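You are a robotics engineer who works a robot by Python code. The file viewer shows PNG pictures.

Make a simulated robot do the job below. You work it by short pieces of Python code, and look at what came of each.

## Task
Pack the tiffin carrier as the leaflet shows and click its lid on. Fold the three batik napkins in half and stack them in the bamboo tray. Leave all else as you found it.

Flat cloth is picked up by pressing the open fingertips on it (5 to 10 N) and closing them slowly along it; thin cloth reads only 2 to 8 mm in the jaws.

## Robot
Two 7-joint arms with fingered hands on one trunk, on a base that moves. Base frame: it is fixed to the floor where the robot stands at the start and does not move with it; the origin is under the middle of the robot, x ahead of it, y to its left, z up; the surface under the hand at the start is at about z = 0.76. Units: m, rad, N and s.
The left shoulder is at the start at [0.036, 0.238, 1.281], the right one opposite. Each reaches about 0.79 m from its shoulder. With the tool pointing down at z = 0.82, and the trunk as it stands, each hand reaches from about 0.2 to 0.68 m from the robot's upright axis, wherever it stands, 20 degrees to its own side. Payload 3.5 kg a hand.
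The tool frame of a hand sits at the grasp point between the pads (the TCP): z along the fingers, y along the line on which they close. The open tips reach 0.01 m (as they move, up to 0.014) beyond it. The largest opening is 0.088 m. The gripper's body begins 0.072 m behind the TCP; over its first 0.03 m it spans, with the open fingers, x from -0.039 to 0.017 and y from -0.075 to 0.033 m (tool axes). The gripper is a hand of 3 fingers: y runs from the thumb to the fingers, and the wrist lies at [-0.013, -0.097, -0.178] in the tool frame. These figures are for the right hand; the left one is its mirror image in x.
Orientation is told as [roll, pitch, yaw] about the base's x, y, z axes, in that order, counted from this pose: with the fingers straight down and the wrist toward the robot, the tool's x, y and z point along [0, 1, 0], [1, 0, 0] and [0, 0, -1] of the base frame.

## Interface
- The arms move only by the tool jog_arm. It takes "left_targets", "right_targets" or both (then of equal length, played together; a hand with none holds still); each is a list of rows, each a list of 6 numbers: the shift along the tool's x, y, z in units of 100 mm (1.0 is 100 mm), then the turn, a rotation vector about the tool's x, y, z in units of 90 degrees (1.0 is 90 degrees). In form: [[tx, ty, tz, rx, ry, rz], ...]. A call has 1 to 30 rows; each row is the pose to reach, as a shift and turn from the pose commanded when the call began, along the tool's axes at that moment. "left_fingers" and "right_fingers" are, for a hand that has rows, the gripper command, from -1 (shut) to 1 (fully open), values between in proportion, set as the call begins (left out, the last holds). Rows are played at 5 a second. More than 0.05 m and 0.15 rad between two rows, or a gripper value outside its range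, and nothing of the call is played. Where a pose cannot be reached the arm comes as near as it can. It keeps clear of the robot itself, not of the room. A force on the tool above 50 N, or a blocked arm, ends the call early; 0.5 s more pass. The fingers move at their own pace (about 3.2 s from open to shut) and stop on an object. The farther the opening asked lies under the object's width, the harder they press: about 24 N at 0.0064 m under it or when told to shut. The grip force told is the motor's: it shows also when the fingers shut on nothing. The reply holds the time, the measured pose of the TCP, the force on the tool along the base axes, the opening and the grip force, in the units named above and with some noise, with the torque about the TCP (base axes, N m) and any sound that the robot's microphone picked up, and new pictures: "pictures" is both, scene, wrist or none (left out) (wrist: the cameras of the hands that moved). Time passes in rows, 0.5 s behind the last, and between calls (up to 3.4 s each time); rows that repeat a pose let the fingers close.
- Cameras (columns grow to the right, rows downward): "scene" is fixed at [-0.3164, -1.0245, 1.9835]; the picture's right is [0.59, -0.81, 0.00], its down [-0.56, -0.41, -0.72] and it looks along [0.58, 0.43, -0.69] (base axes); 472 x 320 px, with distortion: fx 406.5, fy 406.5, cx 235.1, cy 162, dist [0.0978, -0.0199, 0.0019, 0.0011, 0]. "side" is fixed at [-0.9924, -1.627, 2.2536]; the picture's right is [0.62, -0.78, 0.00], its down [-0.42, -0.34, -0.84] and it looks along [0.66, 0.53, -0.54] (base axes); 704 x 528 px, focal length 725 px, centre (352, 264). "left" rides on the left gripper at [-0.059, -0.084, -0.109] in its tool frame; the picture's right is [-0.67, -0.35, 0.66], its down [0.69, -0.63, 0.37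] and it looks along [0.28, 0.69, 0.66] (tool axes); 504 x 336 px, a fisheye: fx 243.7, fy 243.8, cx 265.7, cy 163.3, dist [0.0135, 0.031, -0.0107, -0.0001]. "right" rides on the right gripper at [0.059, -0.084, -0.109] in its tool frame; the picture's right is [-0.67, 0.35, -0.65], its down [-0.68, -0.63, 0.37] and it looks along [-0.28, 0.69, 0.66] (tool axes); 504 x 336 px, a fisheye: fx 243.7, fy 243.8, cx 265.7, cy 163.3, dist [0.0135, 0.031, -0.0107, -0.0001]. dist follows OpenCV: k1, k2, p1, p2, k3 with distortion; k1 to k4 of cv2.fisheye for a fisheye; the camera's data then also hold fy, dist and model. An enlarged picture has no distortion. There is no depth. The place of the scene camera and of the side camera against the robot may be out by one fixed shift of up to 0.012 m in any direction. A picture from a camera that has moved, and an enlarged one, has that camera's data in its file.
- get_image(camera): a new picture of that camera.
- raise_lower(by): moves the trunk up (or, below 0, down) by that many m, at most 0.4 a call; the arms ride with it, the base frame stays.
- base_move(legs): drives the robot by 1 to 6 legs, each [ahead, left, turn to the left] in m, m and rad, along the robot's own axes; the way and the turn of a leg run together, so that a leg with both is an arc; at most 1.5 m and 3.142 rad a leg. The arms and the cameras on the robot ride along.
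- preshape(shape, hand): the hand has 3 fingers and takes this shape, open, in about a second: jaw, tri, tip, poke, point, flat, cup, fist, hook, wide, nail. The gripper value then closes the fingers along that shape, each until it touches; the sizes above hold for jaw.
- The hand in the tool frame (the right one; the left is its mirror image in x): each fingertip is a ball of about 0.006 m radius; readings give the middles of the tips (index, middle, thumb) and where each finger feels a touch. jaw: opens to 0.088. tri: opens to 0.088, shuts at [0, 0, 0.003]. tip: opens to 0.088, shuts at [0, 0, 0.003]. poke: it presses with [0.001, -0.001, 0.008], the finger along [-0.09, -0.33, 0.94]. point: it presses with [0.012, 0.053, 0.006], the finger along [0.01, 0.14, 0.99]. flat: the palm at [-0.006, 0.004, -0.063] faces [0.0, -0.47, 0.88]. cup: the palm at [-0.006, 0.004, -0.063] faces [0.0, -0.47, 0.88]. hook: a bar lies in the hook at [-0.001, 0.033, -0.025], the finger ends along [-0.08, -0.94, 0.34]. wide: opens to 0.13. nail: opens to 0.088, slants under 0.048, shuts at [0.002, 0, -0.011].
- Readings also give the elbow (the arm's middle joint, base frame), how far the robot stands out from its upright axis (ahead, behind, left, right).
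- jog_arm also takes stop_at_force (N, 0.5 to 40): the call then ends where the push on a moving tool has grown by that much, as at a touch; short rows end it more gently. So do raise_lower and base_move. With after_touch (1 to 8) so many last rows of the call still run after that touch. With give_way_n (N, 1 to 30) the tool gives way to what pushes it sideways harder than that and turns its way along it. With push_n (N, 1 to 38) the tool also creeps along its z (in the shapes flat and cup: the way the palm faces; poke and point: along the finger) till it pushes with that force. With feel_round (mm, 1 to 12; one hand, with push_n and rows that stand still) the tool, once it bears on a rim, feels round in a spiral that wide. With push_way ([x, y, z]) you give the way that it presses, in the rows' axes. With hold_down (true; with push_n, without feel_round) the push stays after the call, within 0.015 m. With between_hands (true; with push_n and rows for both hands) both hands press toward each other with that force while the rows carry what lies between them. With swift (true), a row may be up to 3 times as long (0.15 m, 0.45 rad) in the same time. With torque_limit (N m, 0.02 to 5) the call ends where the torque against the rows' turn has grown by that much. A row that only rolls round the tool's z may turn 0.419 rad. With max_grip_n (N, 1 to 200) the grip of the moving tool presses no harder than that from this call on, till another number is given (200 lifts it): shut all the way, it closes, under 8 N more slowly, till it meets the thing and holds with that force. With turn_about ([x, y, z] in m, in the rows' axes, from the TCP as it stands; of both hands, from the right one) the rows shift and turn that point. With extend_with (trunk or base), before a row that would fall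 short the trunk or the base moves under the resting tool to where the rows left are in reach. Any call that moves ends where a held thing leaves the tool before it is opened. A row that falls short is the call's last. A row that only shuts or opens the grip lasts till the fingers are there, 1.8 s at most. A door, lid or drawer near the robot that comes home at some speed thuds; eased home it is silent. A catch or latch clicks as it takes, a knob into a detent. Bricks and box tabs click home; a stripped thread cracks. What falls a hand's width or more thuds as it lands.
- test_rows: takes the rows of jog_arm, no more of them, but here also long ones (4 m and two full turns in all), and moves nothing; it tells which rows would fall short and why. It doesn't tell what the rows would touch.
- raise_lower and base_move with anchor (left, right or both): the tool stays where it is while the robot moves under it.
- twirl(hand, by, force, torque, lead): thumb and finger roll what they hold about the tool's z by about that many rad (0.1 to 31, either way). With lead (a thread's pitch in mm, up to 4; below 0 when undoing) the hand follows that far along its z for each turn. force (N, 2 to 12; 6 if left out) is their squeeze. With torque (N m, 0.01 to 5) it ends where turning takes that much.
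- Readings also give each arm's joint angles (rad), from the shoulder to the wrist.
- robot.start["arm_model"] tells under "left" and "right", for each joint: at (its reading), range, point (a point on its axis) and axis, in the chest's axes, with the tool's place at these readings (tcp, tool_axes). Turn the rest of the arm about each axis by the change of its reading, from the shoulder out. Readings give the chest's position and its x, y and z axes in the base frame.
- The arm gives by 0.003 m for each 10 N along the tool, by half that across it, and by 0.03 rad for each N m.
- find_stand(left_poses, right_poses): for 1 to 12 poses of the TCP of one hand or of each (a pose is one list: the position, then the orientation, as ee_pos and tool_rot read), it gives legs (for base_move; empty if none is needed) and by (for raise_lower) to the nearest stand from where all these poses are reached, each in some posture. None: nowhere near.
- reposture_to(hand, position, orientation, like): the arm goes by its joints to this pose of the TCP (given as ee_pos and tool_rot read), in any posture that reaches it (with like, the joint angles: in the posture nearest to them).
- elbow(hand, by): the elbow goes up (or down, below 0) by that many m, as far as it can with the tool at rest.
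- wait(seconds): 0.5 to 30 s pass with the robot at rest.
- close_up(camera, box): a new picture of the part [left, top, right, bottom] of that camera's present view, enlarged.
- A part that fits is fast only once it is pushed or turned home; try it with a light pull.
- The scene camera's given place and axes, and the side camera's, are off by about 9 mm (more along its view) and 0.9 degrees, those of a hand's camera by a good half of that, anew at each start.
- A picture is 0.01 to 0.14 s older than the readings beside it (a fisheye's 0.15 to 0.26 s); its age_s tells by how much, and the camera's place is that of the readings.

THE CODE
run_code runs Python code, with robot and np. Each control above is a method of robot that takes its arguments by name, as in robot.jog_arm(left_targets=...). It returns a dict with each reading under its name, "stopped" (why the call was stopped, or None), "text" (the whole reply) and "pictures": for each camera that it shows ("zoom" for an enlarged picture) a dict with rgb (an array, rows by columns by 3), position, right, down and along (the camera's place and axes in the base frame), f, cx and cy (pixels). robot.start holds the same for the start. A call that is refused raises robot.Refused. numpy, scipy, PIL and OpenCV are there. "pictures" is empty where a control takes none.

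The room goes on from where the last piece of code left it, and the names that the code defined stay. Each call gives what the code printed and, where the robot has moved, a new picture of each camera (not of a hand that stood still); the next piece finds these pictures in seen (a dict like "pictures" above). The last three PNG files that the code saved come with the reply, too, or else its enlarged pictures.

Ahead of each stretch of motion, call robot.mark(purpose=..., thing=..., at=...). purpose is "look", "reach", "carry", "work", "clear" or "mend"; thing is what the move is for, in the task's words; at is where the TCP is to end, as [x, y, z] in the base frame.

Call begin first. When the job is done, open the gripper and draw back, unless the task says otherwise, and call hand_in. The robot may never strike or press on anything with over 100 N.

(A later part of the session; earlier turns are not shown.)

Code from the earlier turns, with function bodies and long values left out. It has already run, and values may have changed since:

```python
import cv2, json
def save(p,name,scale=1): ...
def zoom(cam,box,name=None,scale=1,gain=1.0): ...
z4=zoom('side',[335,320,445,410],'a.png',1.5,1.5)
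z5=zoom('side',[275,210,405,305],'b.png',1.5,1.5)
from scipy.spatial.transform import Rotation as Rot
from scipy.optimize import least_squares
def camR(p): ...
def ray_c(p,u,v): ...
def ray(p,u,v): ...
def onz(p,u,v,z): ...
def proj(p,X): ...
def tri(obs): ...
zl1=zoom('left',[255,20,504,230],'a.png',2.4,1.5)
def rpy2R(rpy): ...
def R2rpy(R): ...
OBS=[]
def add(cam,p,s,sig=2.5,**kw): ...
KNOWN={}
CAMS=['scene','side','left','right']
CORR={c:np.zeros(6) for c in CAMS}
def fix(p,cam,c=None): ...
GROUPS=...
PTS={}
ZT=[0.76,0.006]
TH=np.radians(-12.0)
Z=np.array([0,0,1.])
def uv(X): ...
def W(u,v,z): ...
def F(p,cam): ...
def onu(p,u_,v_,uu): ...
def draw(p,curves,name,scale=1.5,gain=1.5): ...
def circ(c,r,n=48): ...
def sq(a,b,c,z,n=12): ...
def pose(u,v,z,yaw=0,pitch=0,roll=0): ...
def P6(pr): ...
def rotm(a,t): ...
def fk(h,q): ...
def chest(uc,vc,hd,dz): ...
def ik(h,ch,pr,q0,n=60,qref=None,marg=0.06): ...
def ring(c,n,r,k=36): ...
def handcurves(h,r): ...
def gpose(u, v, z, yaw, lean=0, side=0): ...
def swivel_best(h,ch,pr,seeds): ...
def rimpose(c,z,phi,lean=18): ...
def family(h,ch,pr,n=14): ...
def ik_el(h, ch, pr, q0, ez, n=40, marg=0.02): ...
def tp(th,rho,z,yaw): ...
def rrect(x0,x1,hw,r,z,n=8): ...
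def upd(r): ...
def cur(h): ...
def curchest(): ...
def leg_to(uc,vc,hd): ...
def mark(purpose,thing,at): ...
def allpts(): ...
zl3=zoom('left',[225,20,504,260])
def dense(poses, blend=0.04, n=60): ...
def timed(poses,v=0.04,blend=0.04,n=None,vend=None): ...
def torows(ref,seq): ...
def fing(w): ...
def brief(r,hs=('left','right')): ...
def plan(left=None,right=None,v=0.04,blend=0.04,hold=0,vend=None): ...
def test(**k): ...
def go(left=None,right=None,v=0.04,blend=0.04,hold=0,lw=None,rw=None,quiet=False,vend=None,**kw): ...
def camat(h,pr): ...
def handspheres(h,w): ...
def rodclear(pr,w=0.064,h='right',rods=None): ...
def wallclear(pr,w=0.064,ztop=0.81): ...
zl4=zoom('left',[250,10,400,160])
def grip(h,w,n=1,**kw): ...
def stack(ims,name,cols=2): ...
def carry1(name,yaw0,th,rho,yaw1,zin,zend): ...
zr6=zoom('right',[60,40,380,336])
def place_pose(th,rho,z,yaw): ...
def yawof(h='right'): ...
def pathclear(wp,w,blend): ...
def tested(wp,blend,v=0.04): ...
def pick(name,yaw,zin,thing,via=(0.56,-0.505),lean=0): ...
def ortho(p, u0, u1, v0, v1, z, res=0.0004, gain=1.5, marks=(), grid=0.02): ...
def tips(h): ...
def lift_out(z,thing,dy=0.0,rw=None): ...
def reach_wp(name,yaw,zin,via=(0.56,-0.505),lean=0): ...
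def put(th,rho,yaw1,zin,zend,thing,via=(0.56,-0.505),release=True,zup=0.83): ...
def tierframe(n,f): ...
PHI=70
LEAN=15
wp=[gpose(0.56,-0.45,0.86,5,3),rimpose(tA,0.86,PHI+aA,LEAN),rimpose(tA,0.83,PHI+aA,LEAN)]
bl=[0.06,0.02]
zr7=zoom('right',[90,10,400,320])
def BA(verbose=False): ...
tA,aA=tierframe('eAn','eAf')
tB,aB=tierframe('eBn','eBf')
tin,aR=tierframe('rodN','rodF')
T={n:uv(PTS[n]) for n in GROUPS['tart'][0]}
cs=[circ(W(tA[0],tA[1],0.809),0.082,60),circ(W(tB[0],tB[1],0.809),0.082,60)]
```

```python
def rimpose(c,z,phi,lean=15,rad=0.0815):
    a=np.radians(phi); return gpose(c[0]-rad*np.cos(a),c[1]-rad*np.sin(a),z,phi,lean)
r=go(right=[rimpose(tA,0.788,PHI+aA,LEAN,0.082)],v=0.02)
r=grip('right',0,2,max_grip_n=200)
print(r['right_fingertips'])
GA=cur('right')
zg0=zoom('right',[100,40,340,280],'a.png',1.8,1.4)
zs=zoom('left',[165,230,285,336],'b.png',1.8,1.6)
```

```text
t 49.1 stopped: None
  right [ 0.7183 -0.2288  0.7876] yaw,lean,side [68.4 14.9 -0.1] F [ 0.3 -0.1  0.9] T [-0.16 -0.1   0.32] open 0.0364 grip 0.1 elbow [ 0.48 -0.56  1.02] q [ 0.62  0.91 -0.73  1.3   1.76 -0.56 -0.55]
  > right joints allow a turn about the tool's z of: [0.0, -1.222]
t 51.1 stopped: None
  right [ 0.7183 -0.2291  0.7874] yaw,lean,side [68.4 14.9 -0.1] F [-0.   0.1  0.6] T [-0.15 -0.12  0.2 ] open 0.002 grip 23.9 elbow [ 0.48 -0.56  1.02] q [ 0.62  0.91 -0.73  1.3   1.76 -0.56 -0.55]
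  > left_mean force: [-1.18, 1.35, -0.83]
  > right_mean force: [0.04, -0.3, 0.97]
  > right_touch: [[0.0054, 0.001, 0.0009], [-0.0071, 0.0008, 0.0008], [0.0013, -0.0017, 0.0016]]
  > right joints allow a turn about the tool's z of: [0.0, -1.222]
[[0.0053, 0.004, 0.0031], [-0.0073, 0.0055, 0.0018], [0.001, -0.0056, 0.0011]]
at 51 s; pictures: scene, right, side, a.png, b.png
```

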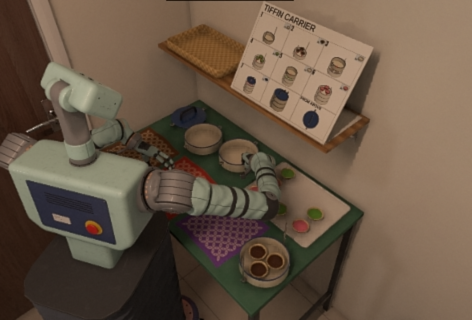

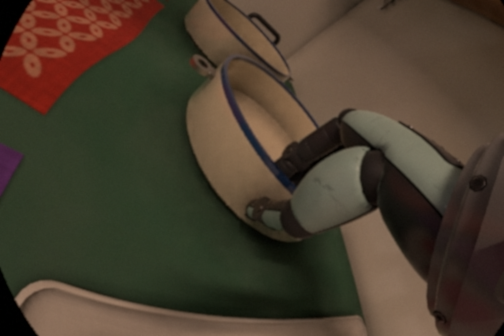

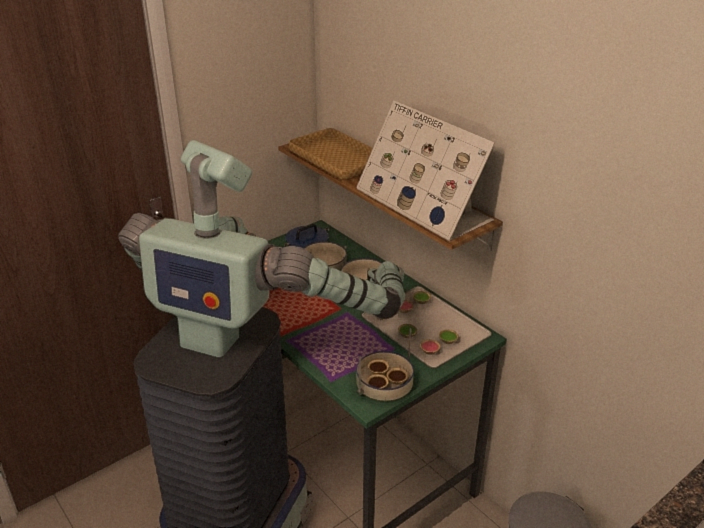

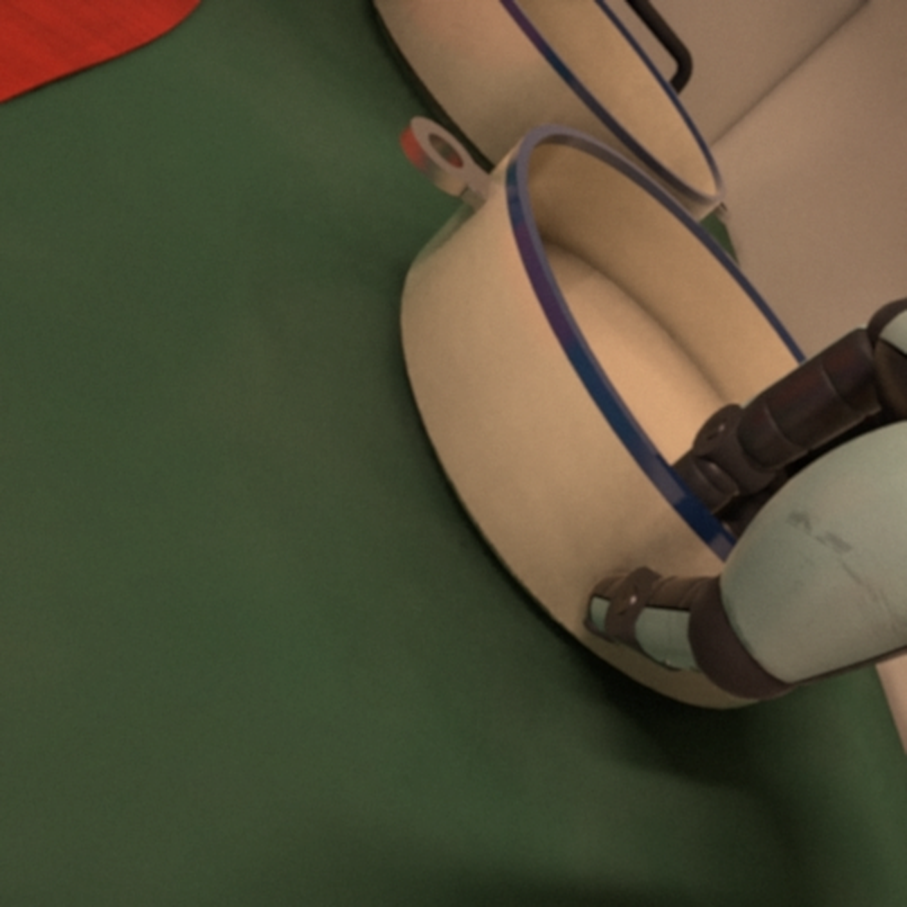

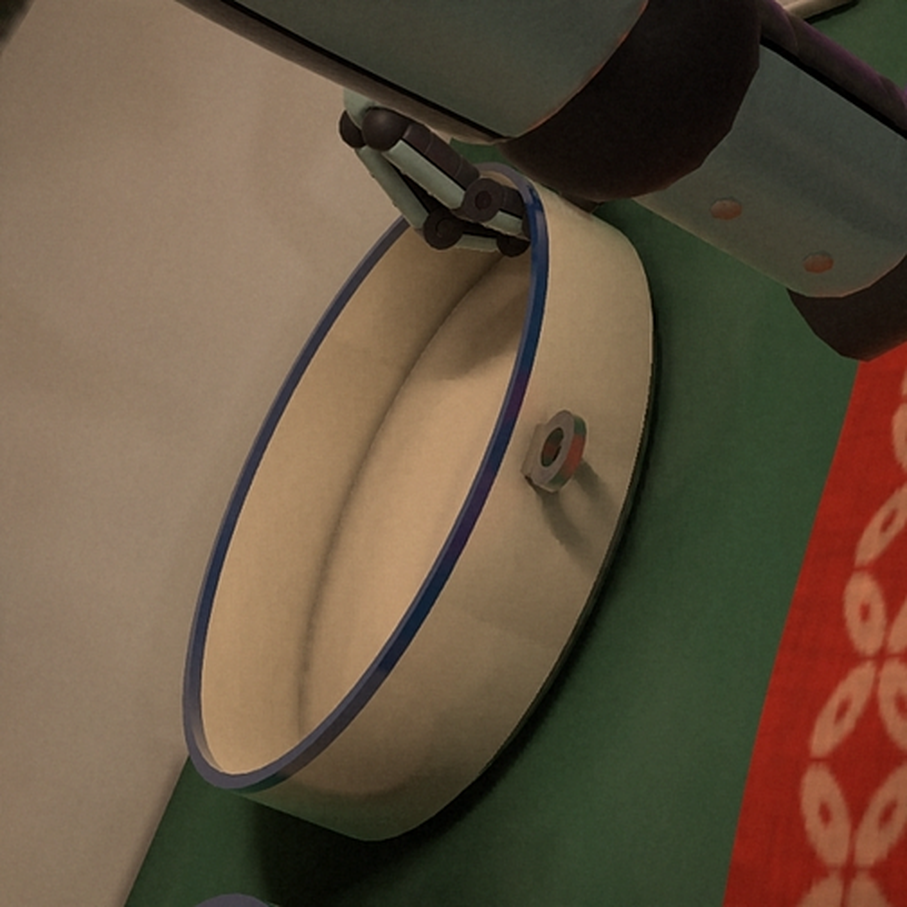

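```python
p,R=cur('right')
mark('carry','tier',rimpose(tin,0.835,PHI,LEAN)[0])
r=go(right=[(p+[0,0,0.03],R)],v=0.015)
print(r['right_fingertips'])
zg1=zoom('right',[100,40,340,280],'a.png',1.8,1.4)
zs1=zoom('left',[165,230,285,336],'b.png',1.8,1.6)
```

```text
t 52.4 stopped: None
  right [ 0.718  -0.2292  0.8169] yaw,lean,side [68.4 14.6 -0.1] F [ 1.4  0.2 -3.9] T [-0.1   0.23 -0.04] open 0.0008 grip 24.4 elbow [ 0.49 -0.57  1.04] q [ 0.64  0.98 -0.74  1.4   1.72 -0.58 -0.41]
  > right_touch: [[0.0044, 0.0, 0.0018], [-0.0059, 0.002, 0.0022], [0.0002, -0.0014, 0.0013]]
  > right joints allow a turn about the tool's z of: [0.0, -1.396]
[[0.0051, 0.0027, 0.0029], [-0.0055, 0.0053, 0.0035], [-0.0003, -0.0051, 0.0014]]
at 52 s; pictures: scene, right, side, a.png, b.png
```

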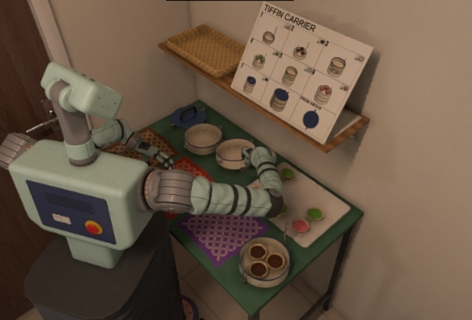

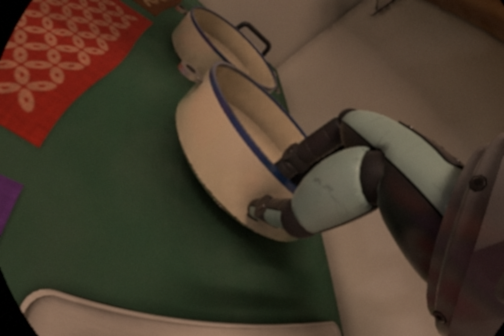

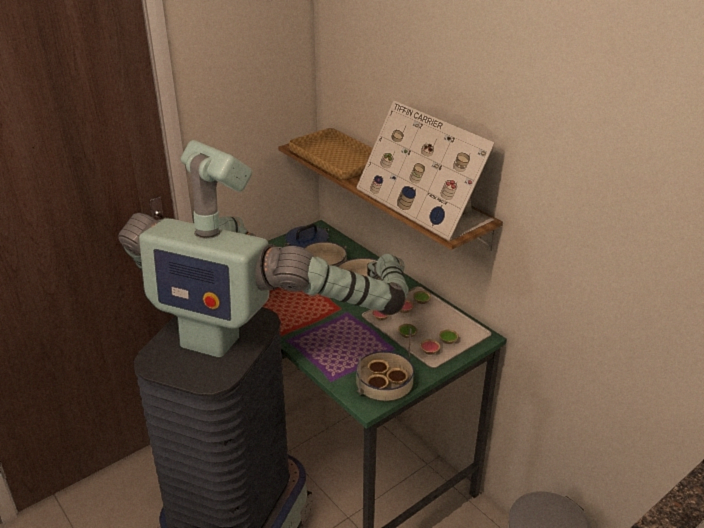

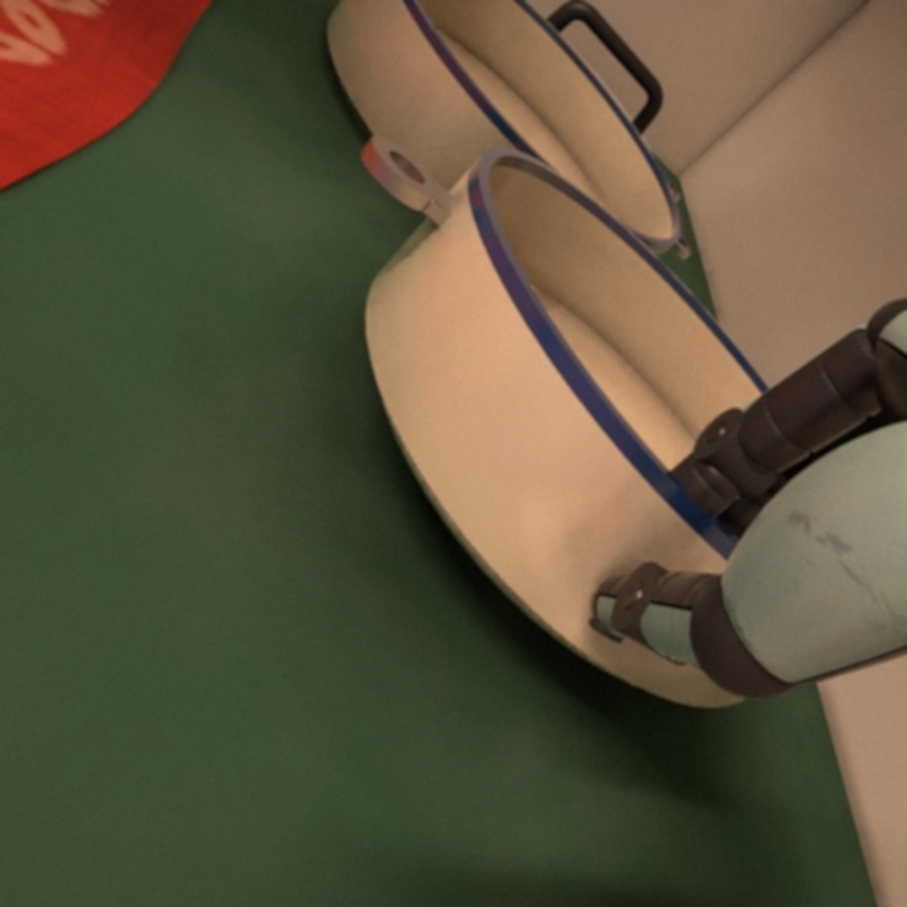

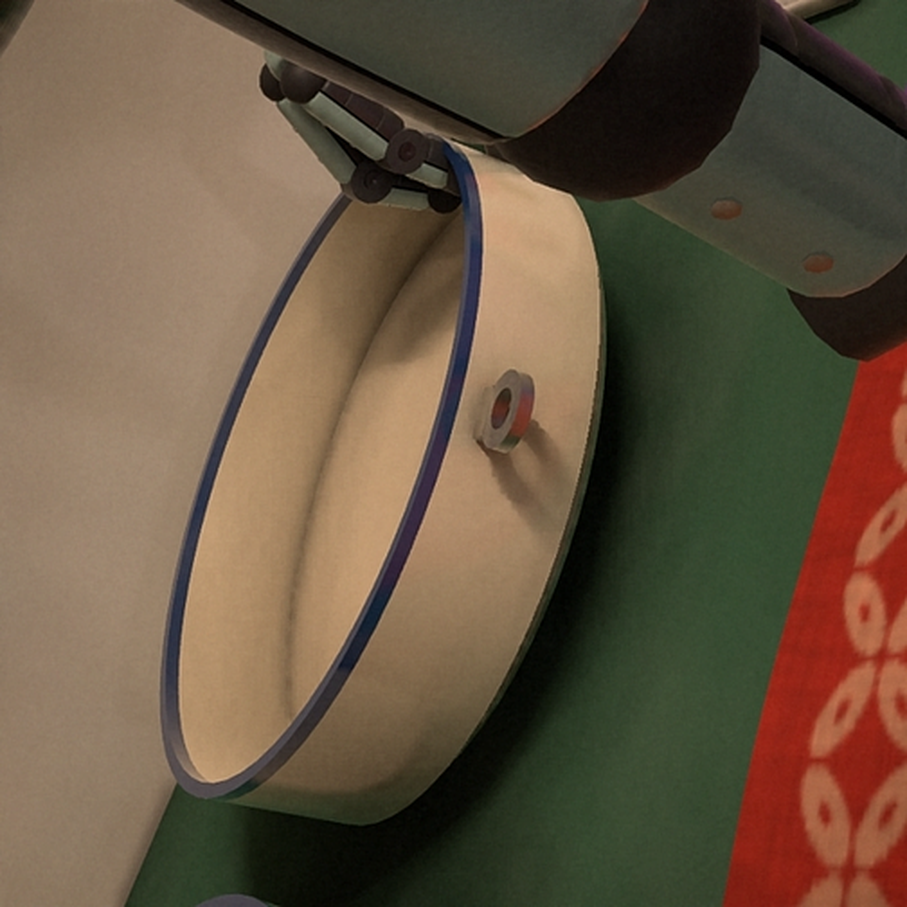

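```python
from scipy.spatial import cKDTree
RR=0.0805; EYE=0.0967; EZ=-0.0085  # rim mid-band radius; eyelet radius and top height against the mid-band
def tierR(x): return rotm(Z,TH+x[5])@rotm(np.array([0,1.,0]),x[4])@rotm(np.array([1.,0,0]),x[3])
def tierpts(x,loc): return W(*x[:3])+np.atleast_2d(loc)@tierR(x).T
RIM=circ([0,0,0],RR,720)
def bluepx(p):
    im=cv2.GaussianBlur(p['rgb'].astype(np.float32),(0,0),0.8); r_,g_,b_=im[...,0],im[...,1],im[...,2]
    m=(b_>0.97*g_)&(b_>0.72*r_)&(b_>18); yy,xx=np.nonzero(m); return np.stack([xx+0.5,yy+0.5],1)
def fit_tier(views,x0,eyes=(),gates=(0.012,0.006,0.004),show=None,scale=1.8,rim=RIM,ez=EZ,extra=None,mask=None):
    x=np.array(x0,float); B=[bluepx(p) for p in views]
    if mask: B=[b[m(b)] if m else b for b,m in zip(B,mask)]
    for g in gates:
        sel=[]
        for p,b in zip(views,B):
            X=tierpts(x,rim); d,i=cKDTree(proj(p,X)).query(b); sc=((X-p['position'])@p['along'])[i]/p['f']
            k=d*sc<g; bb,ii,ss=b[k],i[k]//6,sc[k]
            sel.append([(bb[ii==j].mean(0),ss[ii==j].mean()) for j in np.unique(ii) if (ii==j).sum()>5])
        def res(x):
            out=[]
            for p,s in zip(views,sel):
                if not s: continue
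                c=proj(p,tierpts(x,rim)); b=np.array([a for a,_ in s]); i=cKDTree(c).query(b)[1]
                t=c[(i+1)%len(c)]-c[i-1]; t/=np.linalg.norm(t,axis=1)[:,None]; d=b-c[i]
                out.append((d[:,0]*t[:,1]-d[:,1]*t[:,0])*np.array([a for _,a in s])/0.0006)
            for p,sg,u_,v_ in eyes:
                X=tierpts(x,[sg*EYE,0,ez]); out.append((proj(p,X)[0]-[u_,v_])*((X[0]-p['position'])@p['along'])/p['f']/0.0002)
            out.append([(x[5]-x0[5])/0.3])
            if extra: out.append(extra(x))
            return np.concatenate(out)
        s=least_squares(res,x,loss='cauchy',f_scale=1.5,x_scale=[.001]*3+[.01]*3,diff_step=None); x=s.x
    print('tier',x[:3],'roll,pitch,yaw',np.degrees(x[3:]).round(2),'rms',np.sqrt(np.median(s.fun**2)).round(2),[len(a) for a in sel])
    if show:
        for p,nm in zip(views,show):
            if nm: draw(p,[tierpts(x,rim[::10])]+[tierpts(x,[sg*EYE,0,ez]) for sg in(-1,1)],nm,scale)
    return x
L1=F(zs1,'left'); R1=F(zg1,'right')
x0=[tA[0]-0.005,tA[1],0.826,np.radians(-7),np.radians(2),np.radians(2)]
xA=fit_tier([L1,R1],x0,eyes=[(L1,-1,503/1.8,409/1.8),(R1,-1,405/1.8,166/1.8)],show=['a.png','b.png'])
```

```text
tier [ 0.731  -0.1458  0.8282] roll,pitch,yaw [-7.44  1.82  0.53] rms 0.44 [102, 55]
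at 52 s; pictures: a.png, b.png
```

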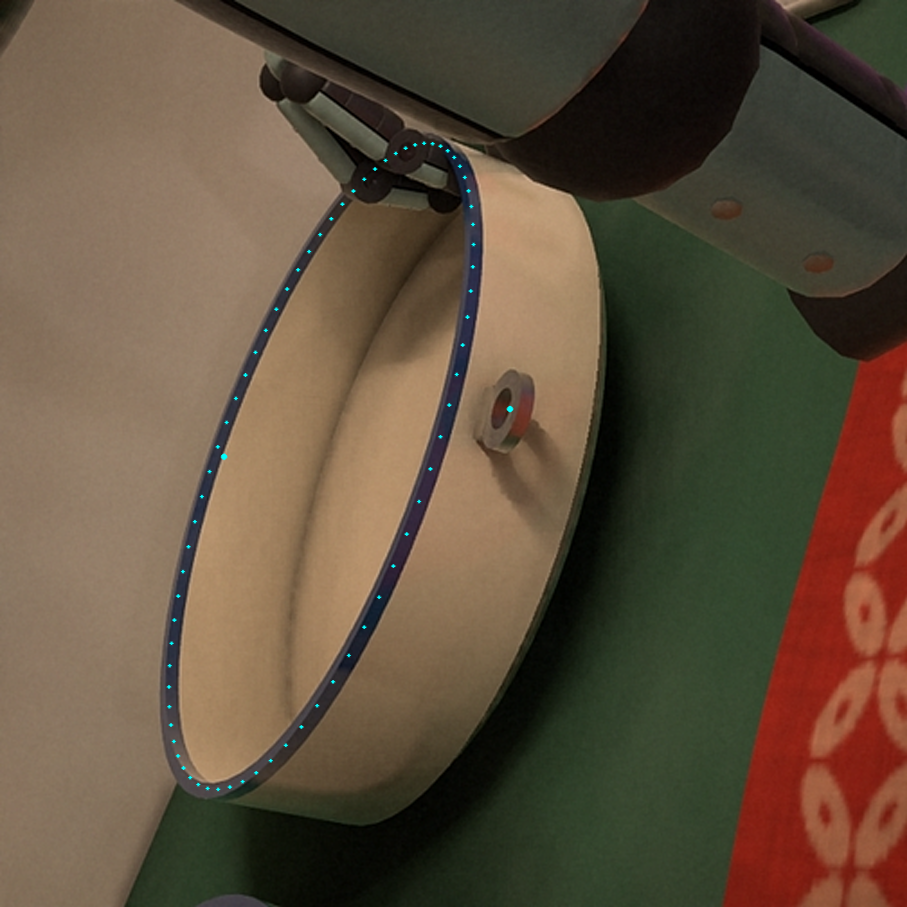

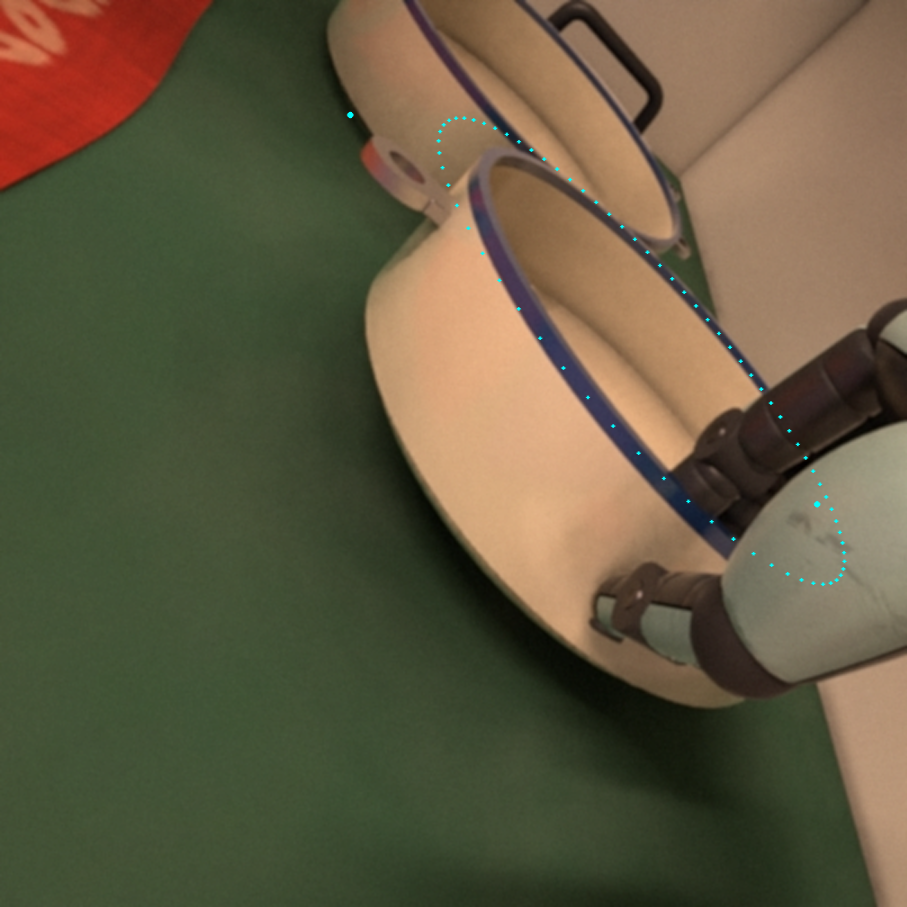

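```python
L0=F(zs,'left'); R0_=F(zg0,'right')
print({k:v for k,v in zs.items() if k!='rgb'})
xk=np.array([tA[0],tA[1],0.8075,0,0,np.radians(aA)])
for p,nm in ((L0,'a.png'),(R0_,'b.png')): draw(p,[tierpts(xk,RIM[::10])]+[tierpts(xk,[sg*EYE,0,EZ]) for sg in(-1,1)],nm,1.8)
fit_tier([L0],xk); fit_tier([R0_],xk)
print(tri([(L0,554/1.8,449/1.8),(R0_,446/1.8,151/1.8)]), uv(tri([(L0,554/1.8,449/1.8),(R0_,446/1.8,151/1.8)])[0]),uv(PTS['eAn']))
print(uv(tri([(L1,503/1.8,409/1.8),(R1,405/1.8,166/1.8)])[0]))
```

```text
{'position': array([ 0.2559, -0.1119,  1.0112]), 'right': array([-0.6647, -0.1163, -0.738 ]), 'down': array([ 0.5596,  0.5771, -0.5949]), 'along': array([ 0.495 , -0.8084, -0.3185]), 'f': 815.4, 'cx': 426.9, 'cy': -228.9, 'age_s': 0.167}
tier [ 0.733  -0.1493  0.8125] roll,pitch,yaw [-0.36  0.28 -9.63] rms 0.34 [101]
tier [ 0.7458 -0.155   0.8104] roll,pitch,yaw [-0.25  0.49 -1.87] rms 0.26 [59]
(array([ 0.6068, -0.2807,  0.7998]), [0.002, 0.002]) [ 0.6519 -0.1485  0.7998] [ 0.6515 -0.1497  0.7988]
[ 0.6471 -0.1495  0.8202]
at 52 s; pictures: a.png, b.png
```

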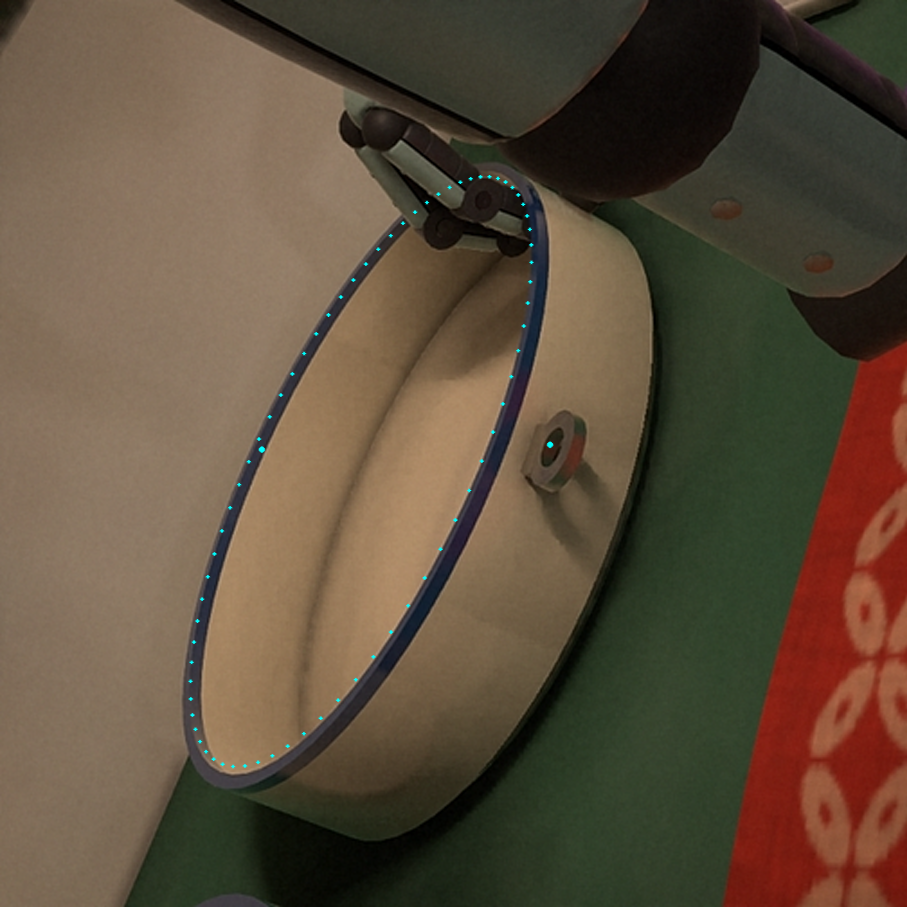

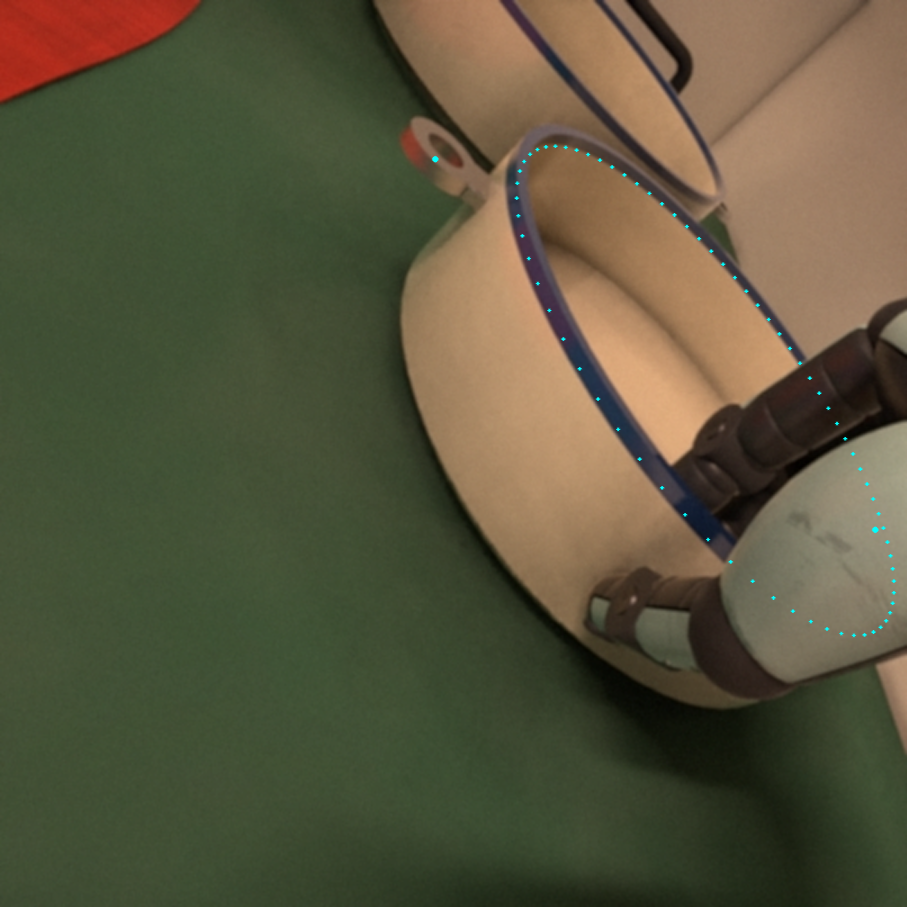

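```python
def fit_ring(p,c,z,g=(0.008,0.004,0.003)):
    b=bluepx(p); o=np.array(p['position']); d=np.stack([(b[:,0]-p['cx'])/p['f'],(b[:,1]-p['cy'])/p['f'],np.ones(len(b))],1)@camR(p)
    X=uv(o+d*((z-o[2])/d[:,2])[:,None]); x=np.array([c[0],c[1],0.082])
    for gg in g:
        k=np.abs(np.hypot(X[:,0]-x[0],X[:,1]-x[1])-x[2])<gg+0.002
        x=least_squares(lambda x:np.hypot(X[k,0]-x[0],X[k,1]-x[1])-x[2],x).x
    return x
print('base side',fit_ring(F(z4,'side'),tin,0.8075),fit_ring(F(zl4,'left'),tin,0.8075))
print('A side',fit_ring(F(z5,'side'),tA,0.8075),'A left',fit_ring(F(zl1,'left'),tA,0.8075),fit_ring(F(zl3,'left'),tA,0.8075))
print('B left',fit_ring(F(zl1,'left'),tB,0.8075),fit_ring(F(zl3,'left'),tB,0.8075))
RR=0.0822; RIM=circ([0,0,0],RR,720)
fit_tier([L0],xk,rim=RIM); fit_tier([R0_],xk,rim=RIM)
x0=[tA[0]-0.005,tA[1],0.826,np.radians(-7),np.radians(2),np.radians(2)]
fit_tier([L1],x0,eyes=[(L1,-1,503/1.8,409/1.8)],rim=RIM)
xA=fit_tier([R1],x0,eyes=[(R1,-1,405/1.8,166/1.8)],rim=RIM,show=['a.png'])
fit_tier([R0_],xk,eyes=[(R0_,-1,446/1.8,151/1.8)],rim=RIM)
```

```text
base side [ 0.4606 -0.5897  0.0843] [ 0.4591 -0.5904  0.0835]
A side [ 0.7476 -0.1538  0.0837] A left [ 0.7482 -0.1518  0.0832] [ 0.7475 -0.1519  0.0832]
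B left [0.7056 0.037  0.0834] [0.7051 0.0381 0.0843]
tier [ 0.7423 -0.1513  0.8086] roll,pitch,yaw [-0.38  0.33 -6.08] rms 0.34 [103]
tier [ 0.7485 -0.1512  0.8089] roll,pitch,yaw [-0.22  0.46 -1.36] rms 0.26 [58]
tier [ 0.7385 -0.1473  0.8252] roll,pitch,yaw [-7.39  1.97  0.51] rms 0.33 [102]
tier [ 0.746  -0.1437  0.8251] roll,pitch,yaw [-7.1   1.32 -1.26] rms 0.15 [56]
tier [ 0.7501 -0.1466  0.8072] roll,pitch,yaw [ 0.21  0.34 -1.73] rms 0.23 [59]
at 52 s; pictures: a.png
```

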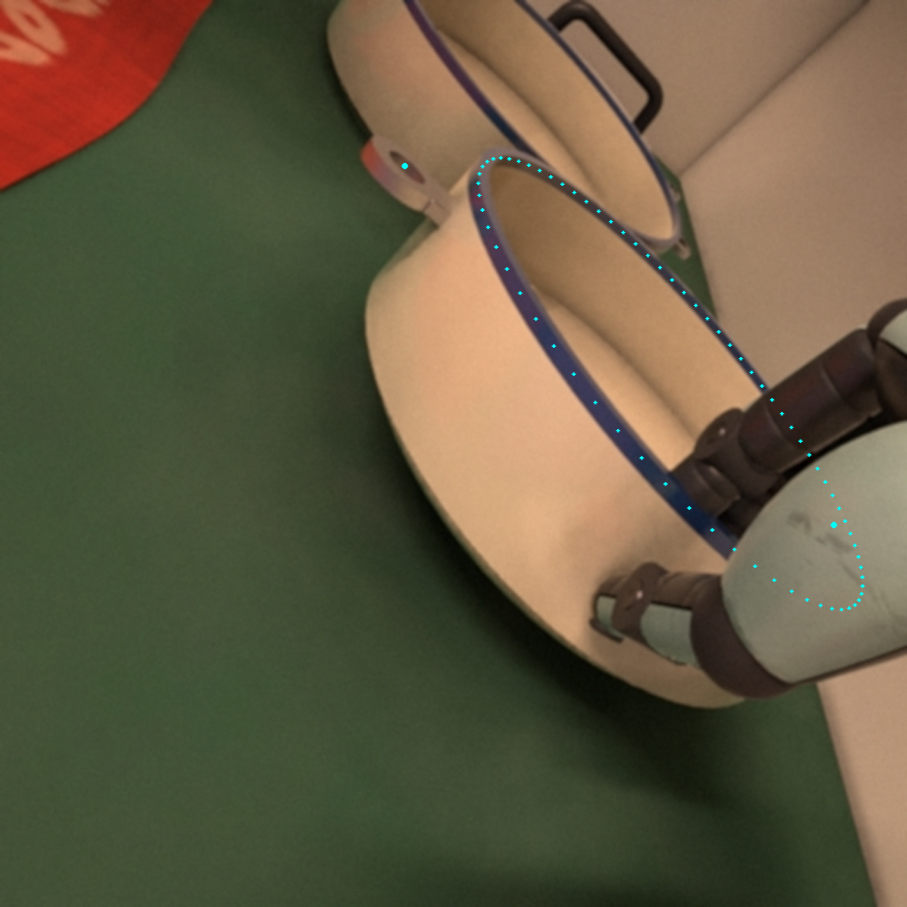

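```python
RR=0.0834; RIM=circ([0,0,0],RR,720)
xA=fit_tier([R1],x0,eyes=[(R1,-1,405/1.8,166/1.8)],rim=RIM)
def inhand(x,h='right'):
    p,R=cur(h); return R.T@(W(*x[:3])-p),R.T@tierR(x)
def handfor(G,x):
    R=tierR(x)@G[1].T; return W(*x[:3])-R@G[0],R
def tierof(G,h='right'):
    p,R=cur(h); e=Rot.from_matrix(rotm(Z,-TH)@R@G[1]).as_euler('ZYX'); return np.array([*uv(p+R@G[0]),e[2],e[1],e[0]])
G=inhand(xA); print(G,tierof(G))
a=np.radians(aR)
wp=[handfor(G,[0.742,-0.15,0.875,0,0,0]),handfor(G,[0.64,-0.33,0.93,0,0,0]),handfor(G,[0.53,-0.48,1.0,0,0,0]),handfor(G,[tin[0],tin[1],0.99,0,0,a])]
print([uv(w[0]) for w in wp])
bl=[0.03,0.08,0.06]
assert tested(wp,bl,0.03)
r=go(right=wp,blend=bl,v=0.03,vend=0.004)
print(tierof(G),r['right_fingertips'])
zg2=zoom('right',[100,40,340,280],'a.png',1.8,1.4)
zs2=zoom('left',[255,0,385,130],'b.png',2.0,1.6)
zd2=zoom('side',[335,290,435,390],'c.png',1.5,1.6)
```

```text
tier [ 0.7454 -0.1473  0.8267] roll,pitch,yaw [-7.5   1.65 -0.83] rms 0.15 [53]
(array([0.0048, 0.0859, 0.0123]), array([[-0.9343,  0.3561,  0.0178],
       [ 0.336 ,  0.8627,  0.3779],
       [ 0.1192,  0.3591, -0.9257]])) [ 0.7454 -0.1473  0.8267 -0.131   0.0288 -0.0145]
[array([ 0.7162, -0.2302,  0.8538]), array([ 0.6142, -0.4102,  0.9088]), array([ 0.5042, -0.5602,  0.9788]), array([ 0.4352, -0.6709,  0.9688])]
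t 57.5 stopped: None
  right [ 0.4338 -0.6718  0.9656] yaw,lean,side [68.4 22.7  1.3] F [ 1.4  1.8 -1.3] T [-0.39  0.36  0.08] open 0.0 grip 24.4 elbow [ 0.12 -0.72  1.07] q [-0.87  0.64  1.09  1.81  2.82 -1.9  -0.78]
  > right_touch: [[0.0062, 0.0013, 0.0016], [-0.0106, -0.0004, 0.0012], [0.0012, -0.0024, 0.0028]]
  > right joints allow a turn about the tool's z of: [2.967, 0.0]
[ 0.4599 -0.5919  0.9875  0.0091  0.0002 -0.0045] [[0.0055, 0.0035, 0.0033], [-0.01, 0.0034, 0.0015], [0.0015, -0.0061, 0.0013]]
at 58 s; pictures: scene, right, side, a.png, b.png, c.png
```

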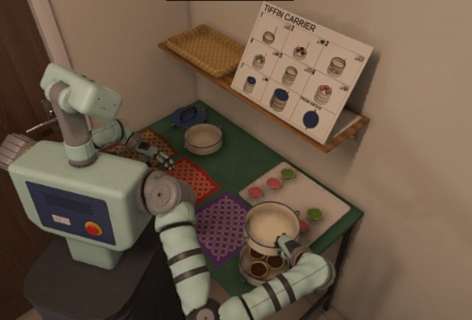

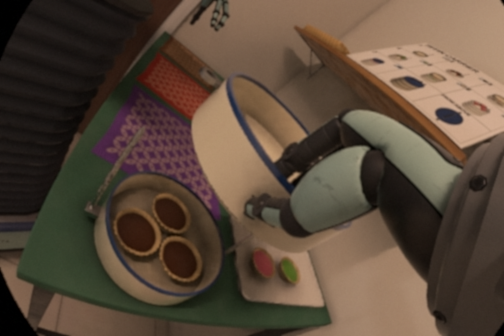

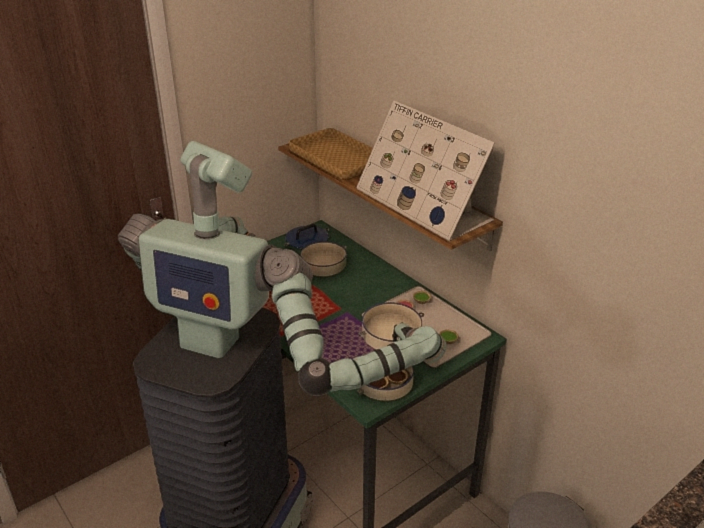

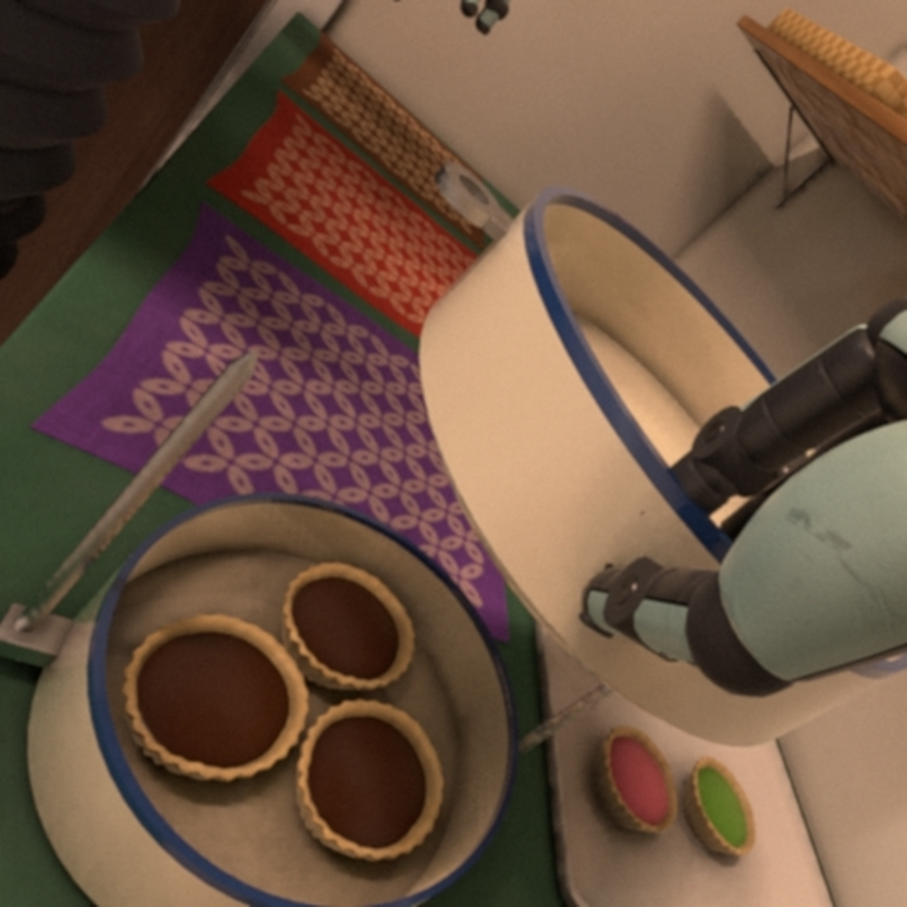

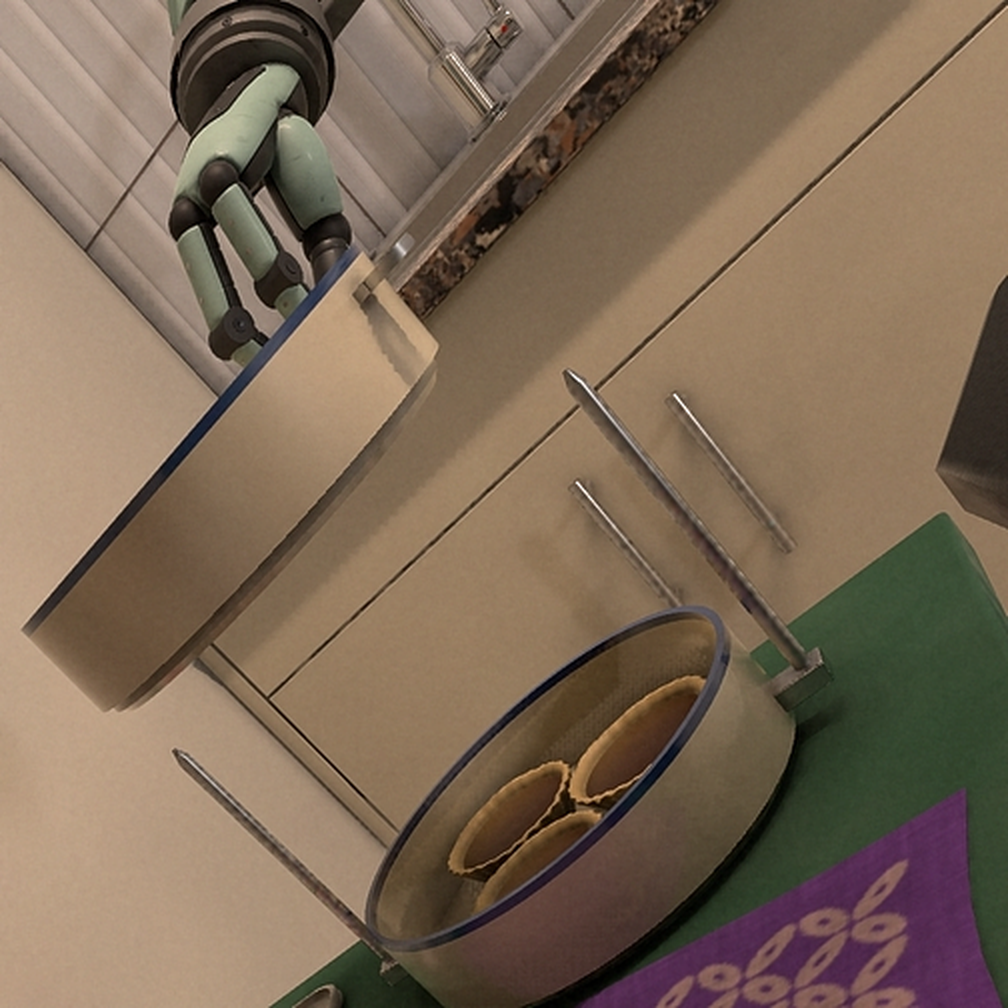

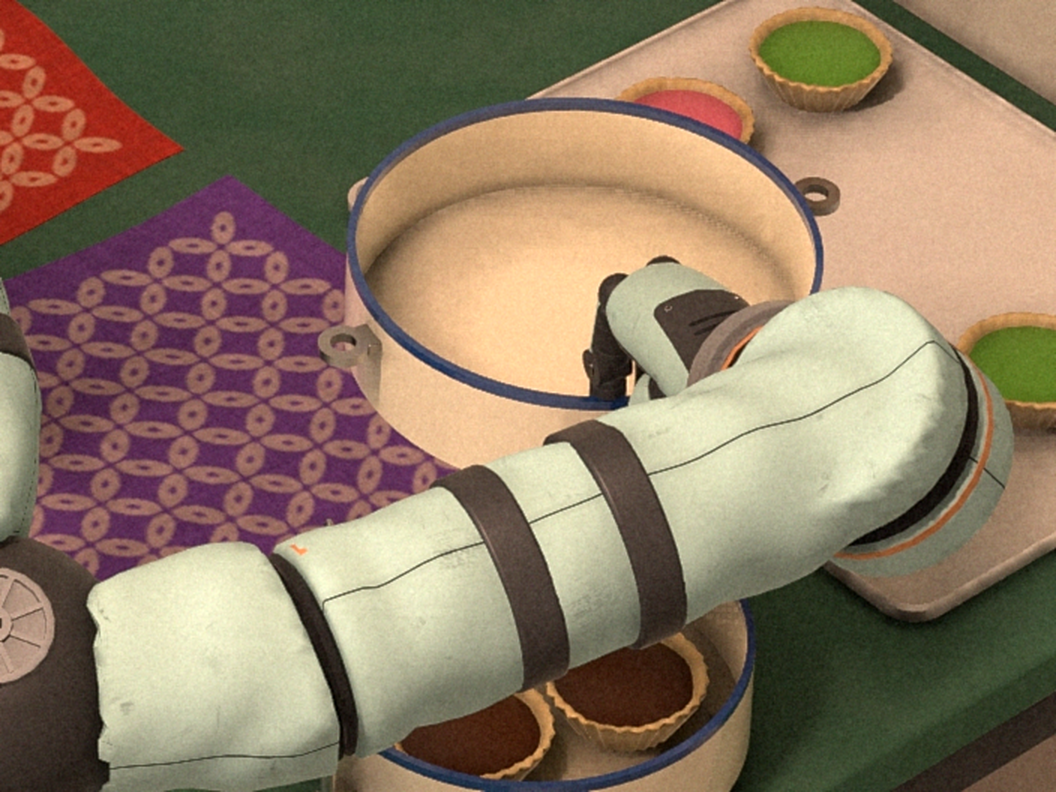

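```python
R2=F(zg2,'right'); L2=F(zs2,'left'); D2=F(zd2,'side')
x0=np.array([tin[0]+0.018,tin[1]-0.008,0.985,0,0,np.radians(-14)])
eR=(R2,-1,474/1.8,193/1.8); eD=[(D2,-1,343/1.5,343/1.5),(D2,1,816/1.5,190/1.5)]
xr=fit_tier([R2],x0,eyes=[eR],rim=RIM,gates=(0.02,0.008,0.004))
xd=fit_tier([D2],xr,eyes=eD,rim=RIM,gates=(0.012,0.006,0.004))
x2=fit_tier([R2,D2,L2],xr,eyes=[eR]+eD,rim=RIM,show=['a.png','b.png','c.png'],scale=1.8)
print(proj(R2,PTS['rodN'])*1.8,proj(L2,[PTS['rodN'],PTS['rodF']])*2)
```

```text
tier [ 0.4755 -0.5995  0.9892] roll,pitch,yaw [  2.41   0.35 -11.6 ] rms 0.2 [63]
tier [ 0.4689 -0.6063  0.9944] roll,pitch,yaw [  2.18   0.5  -11.67] rms 0.27 [98]
tier [ 0.4747 -0.6005  0.9881] roll,pitch,yaw [  3.07   0.84 -12.08] rms 0.69 [62, 98, 69]
[[255.7576 352.3246]] [[562.5772 371.4746]
 [170.4447 749.4546]]
at 58 s; pictures: a.png, b.png, c.png
```

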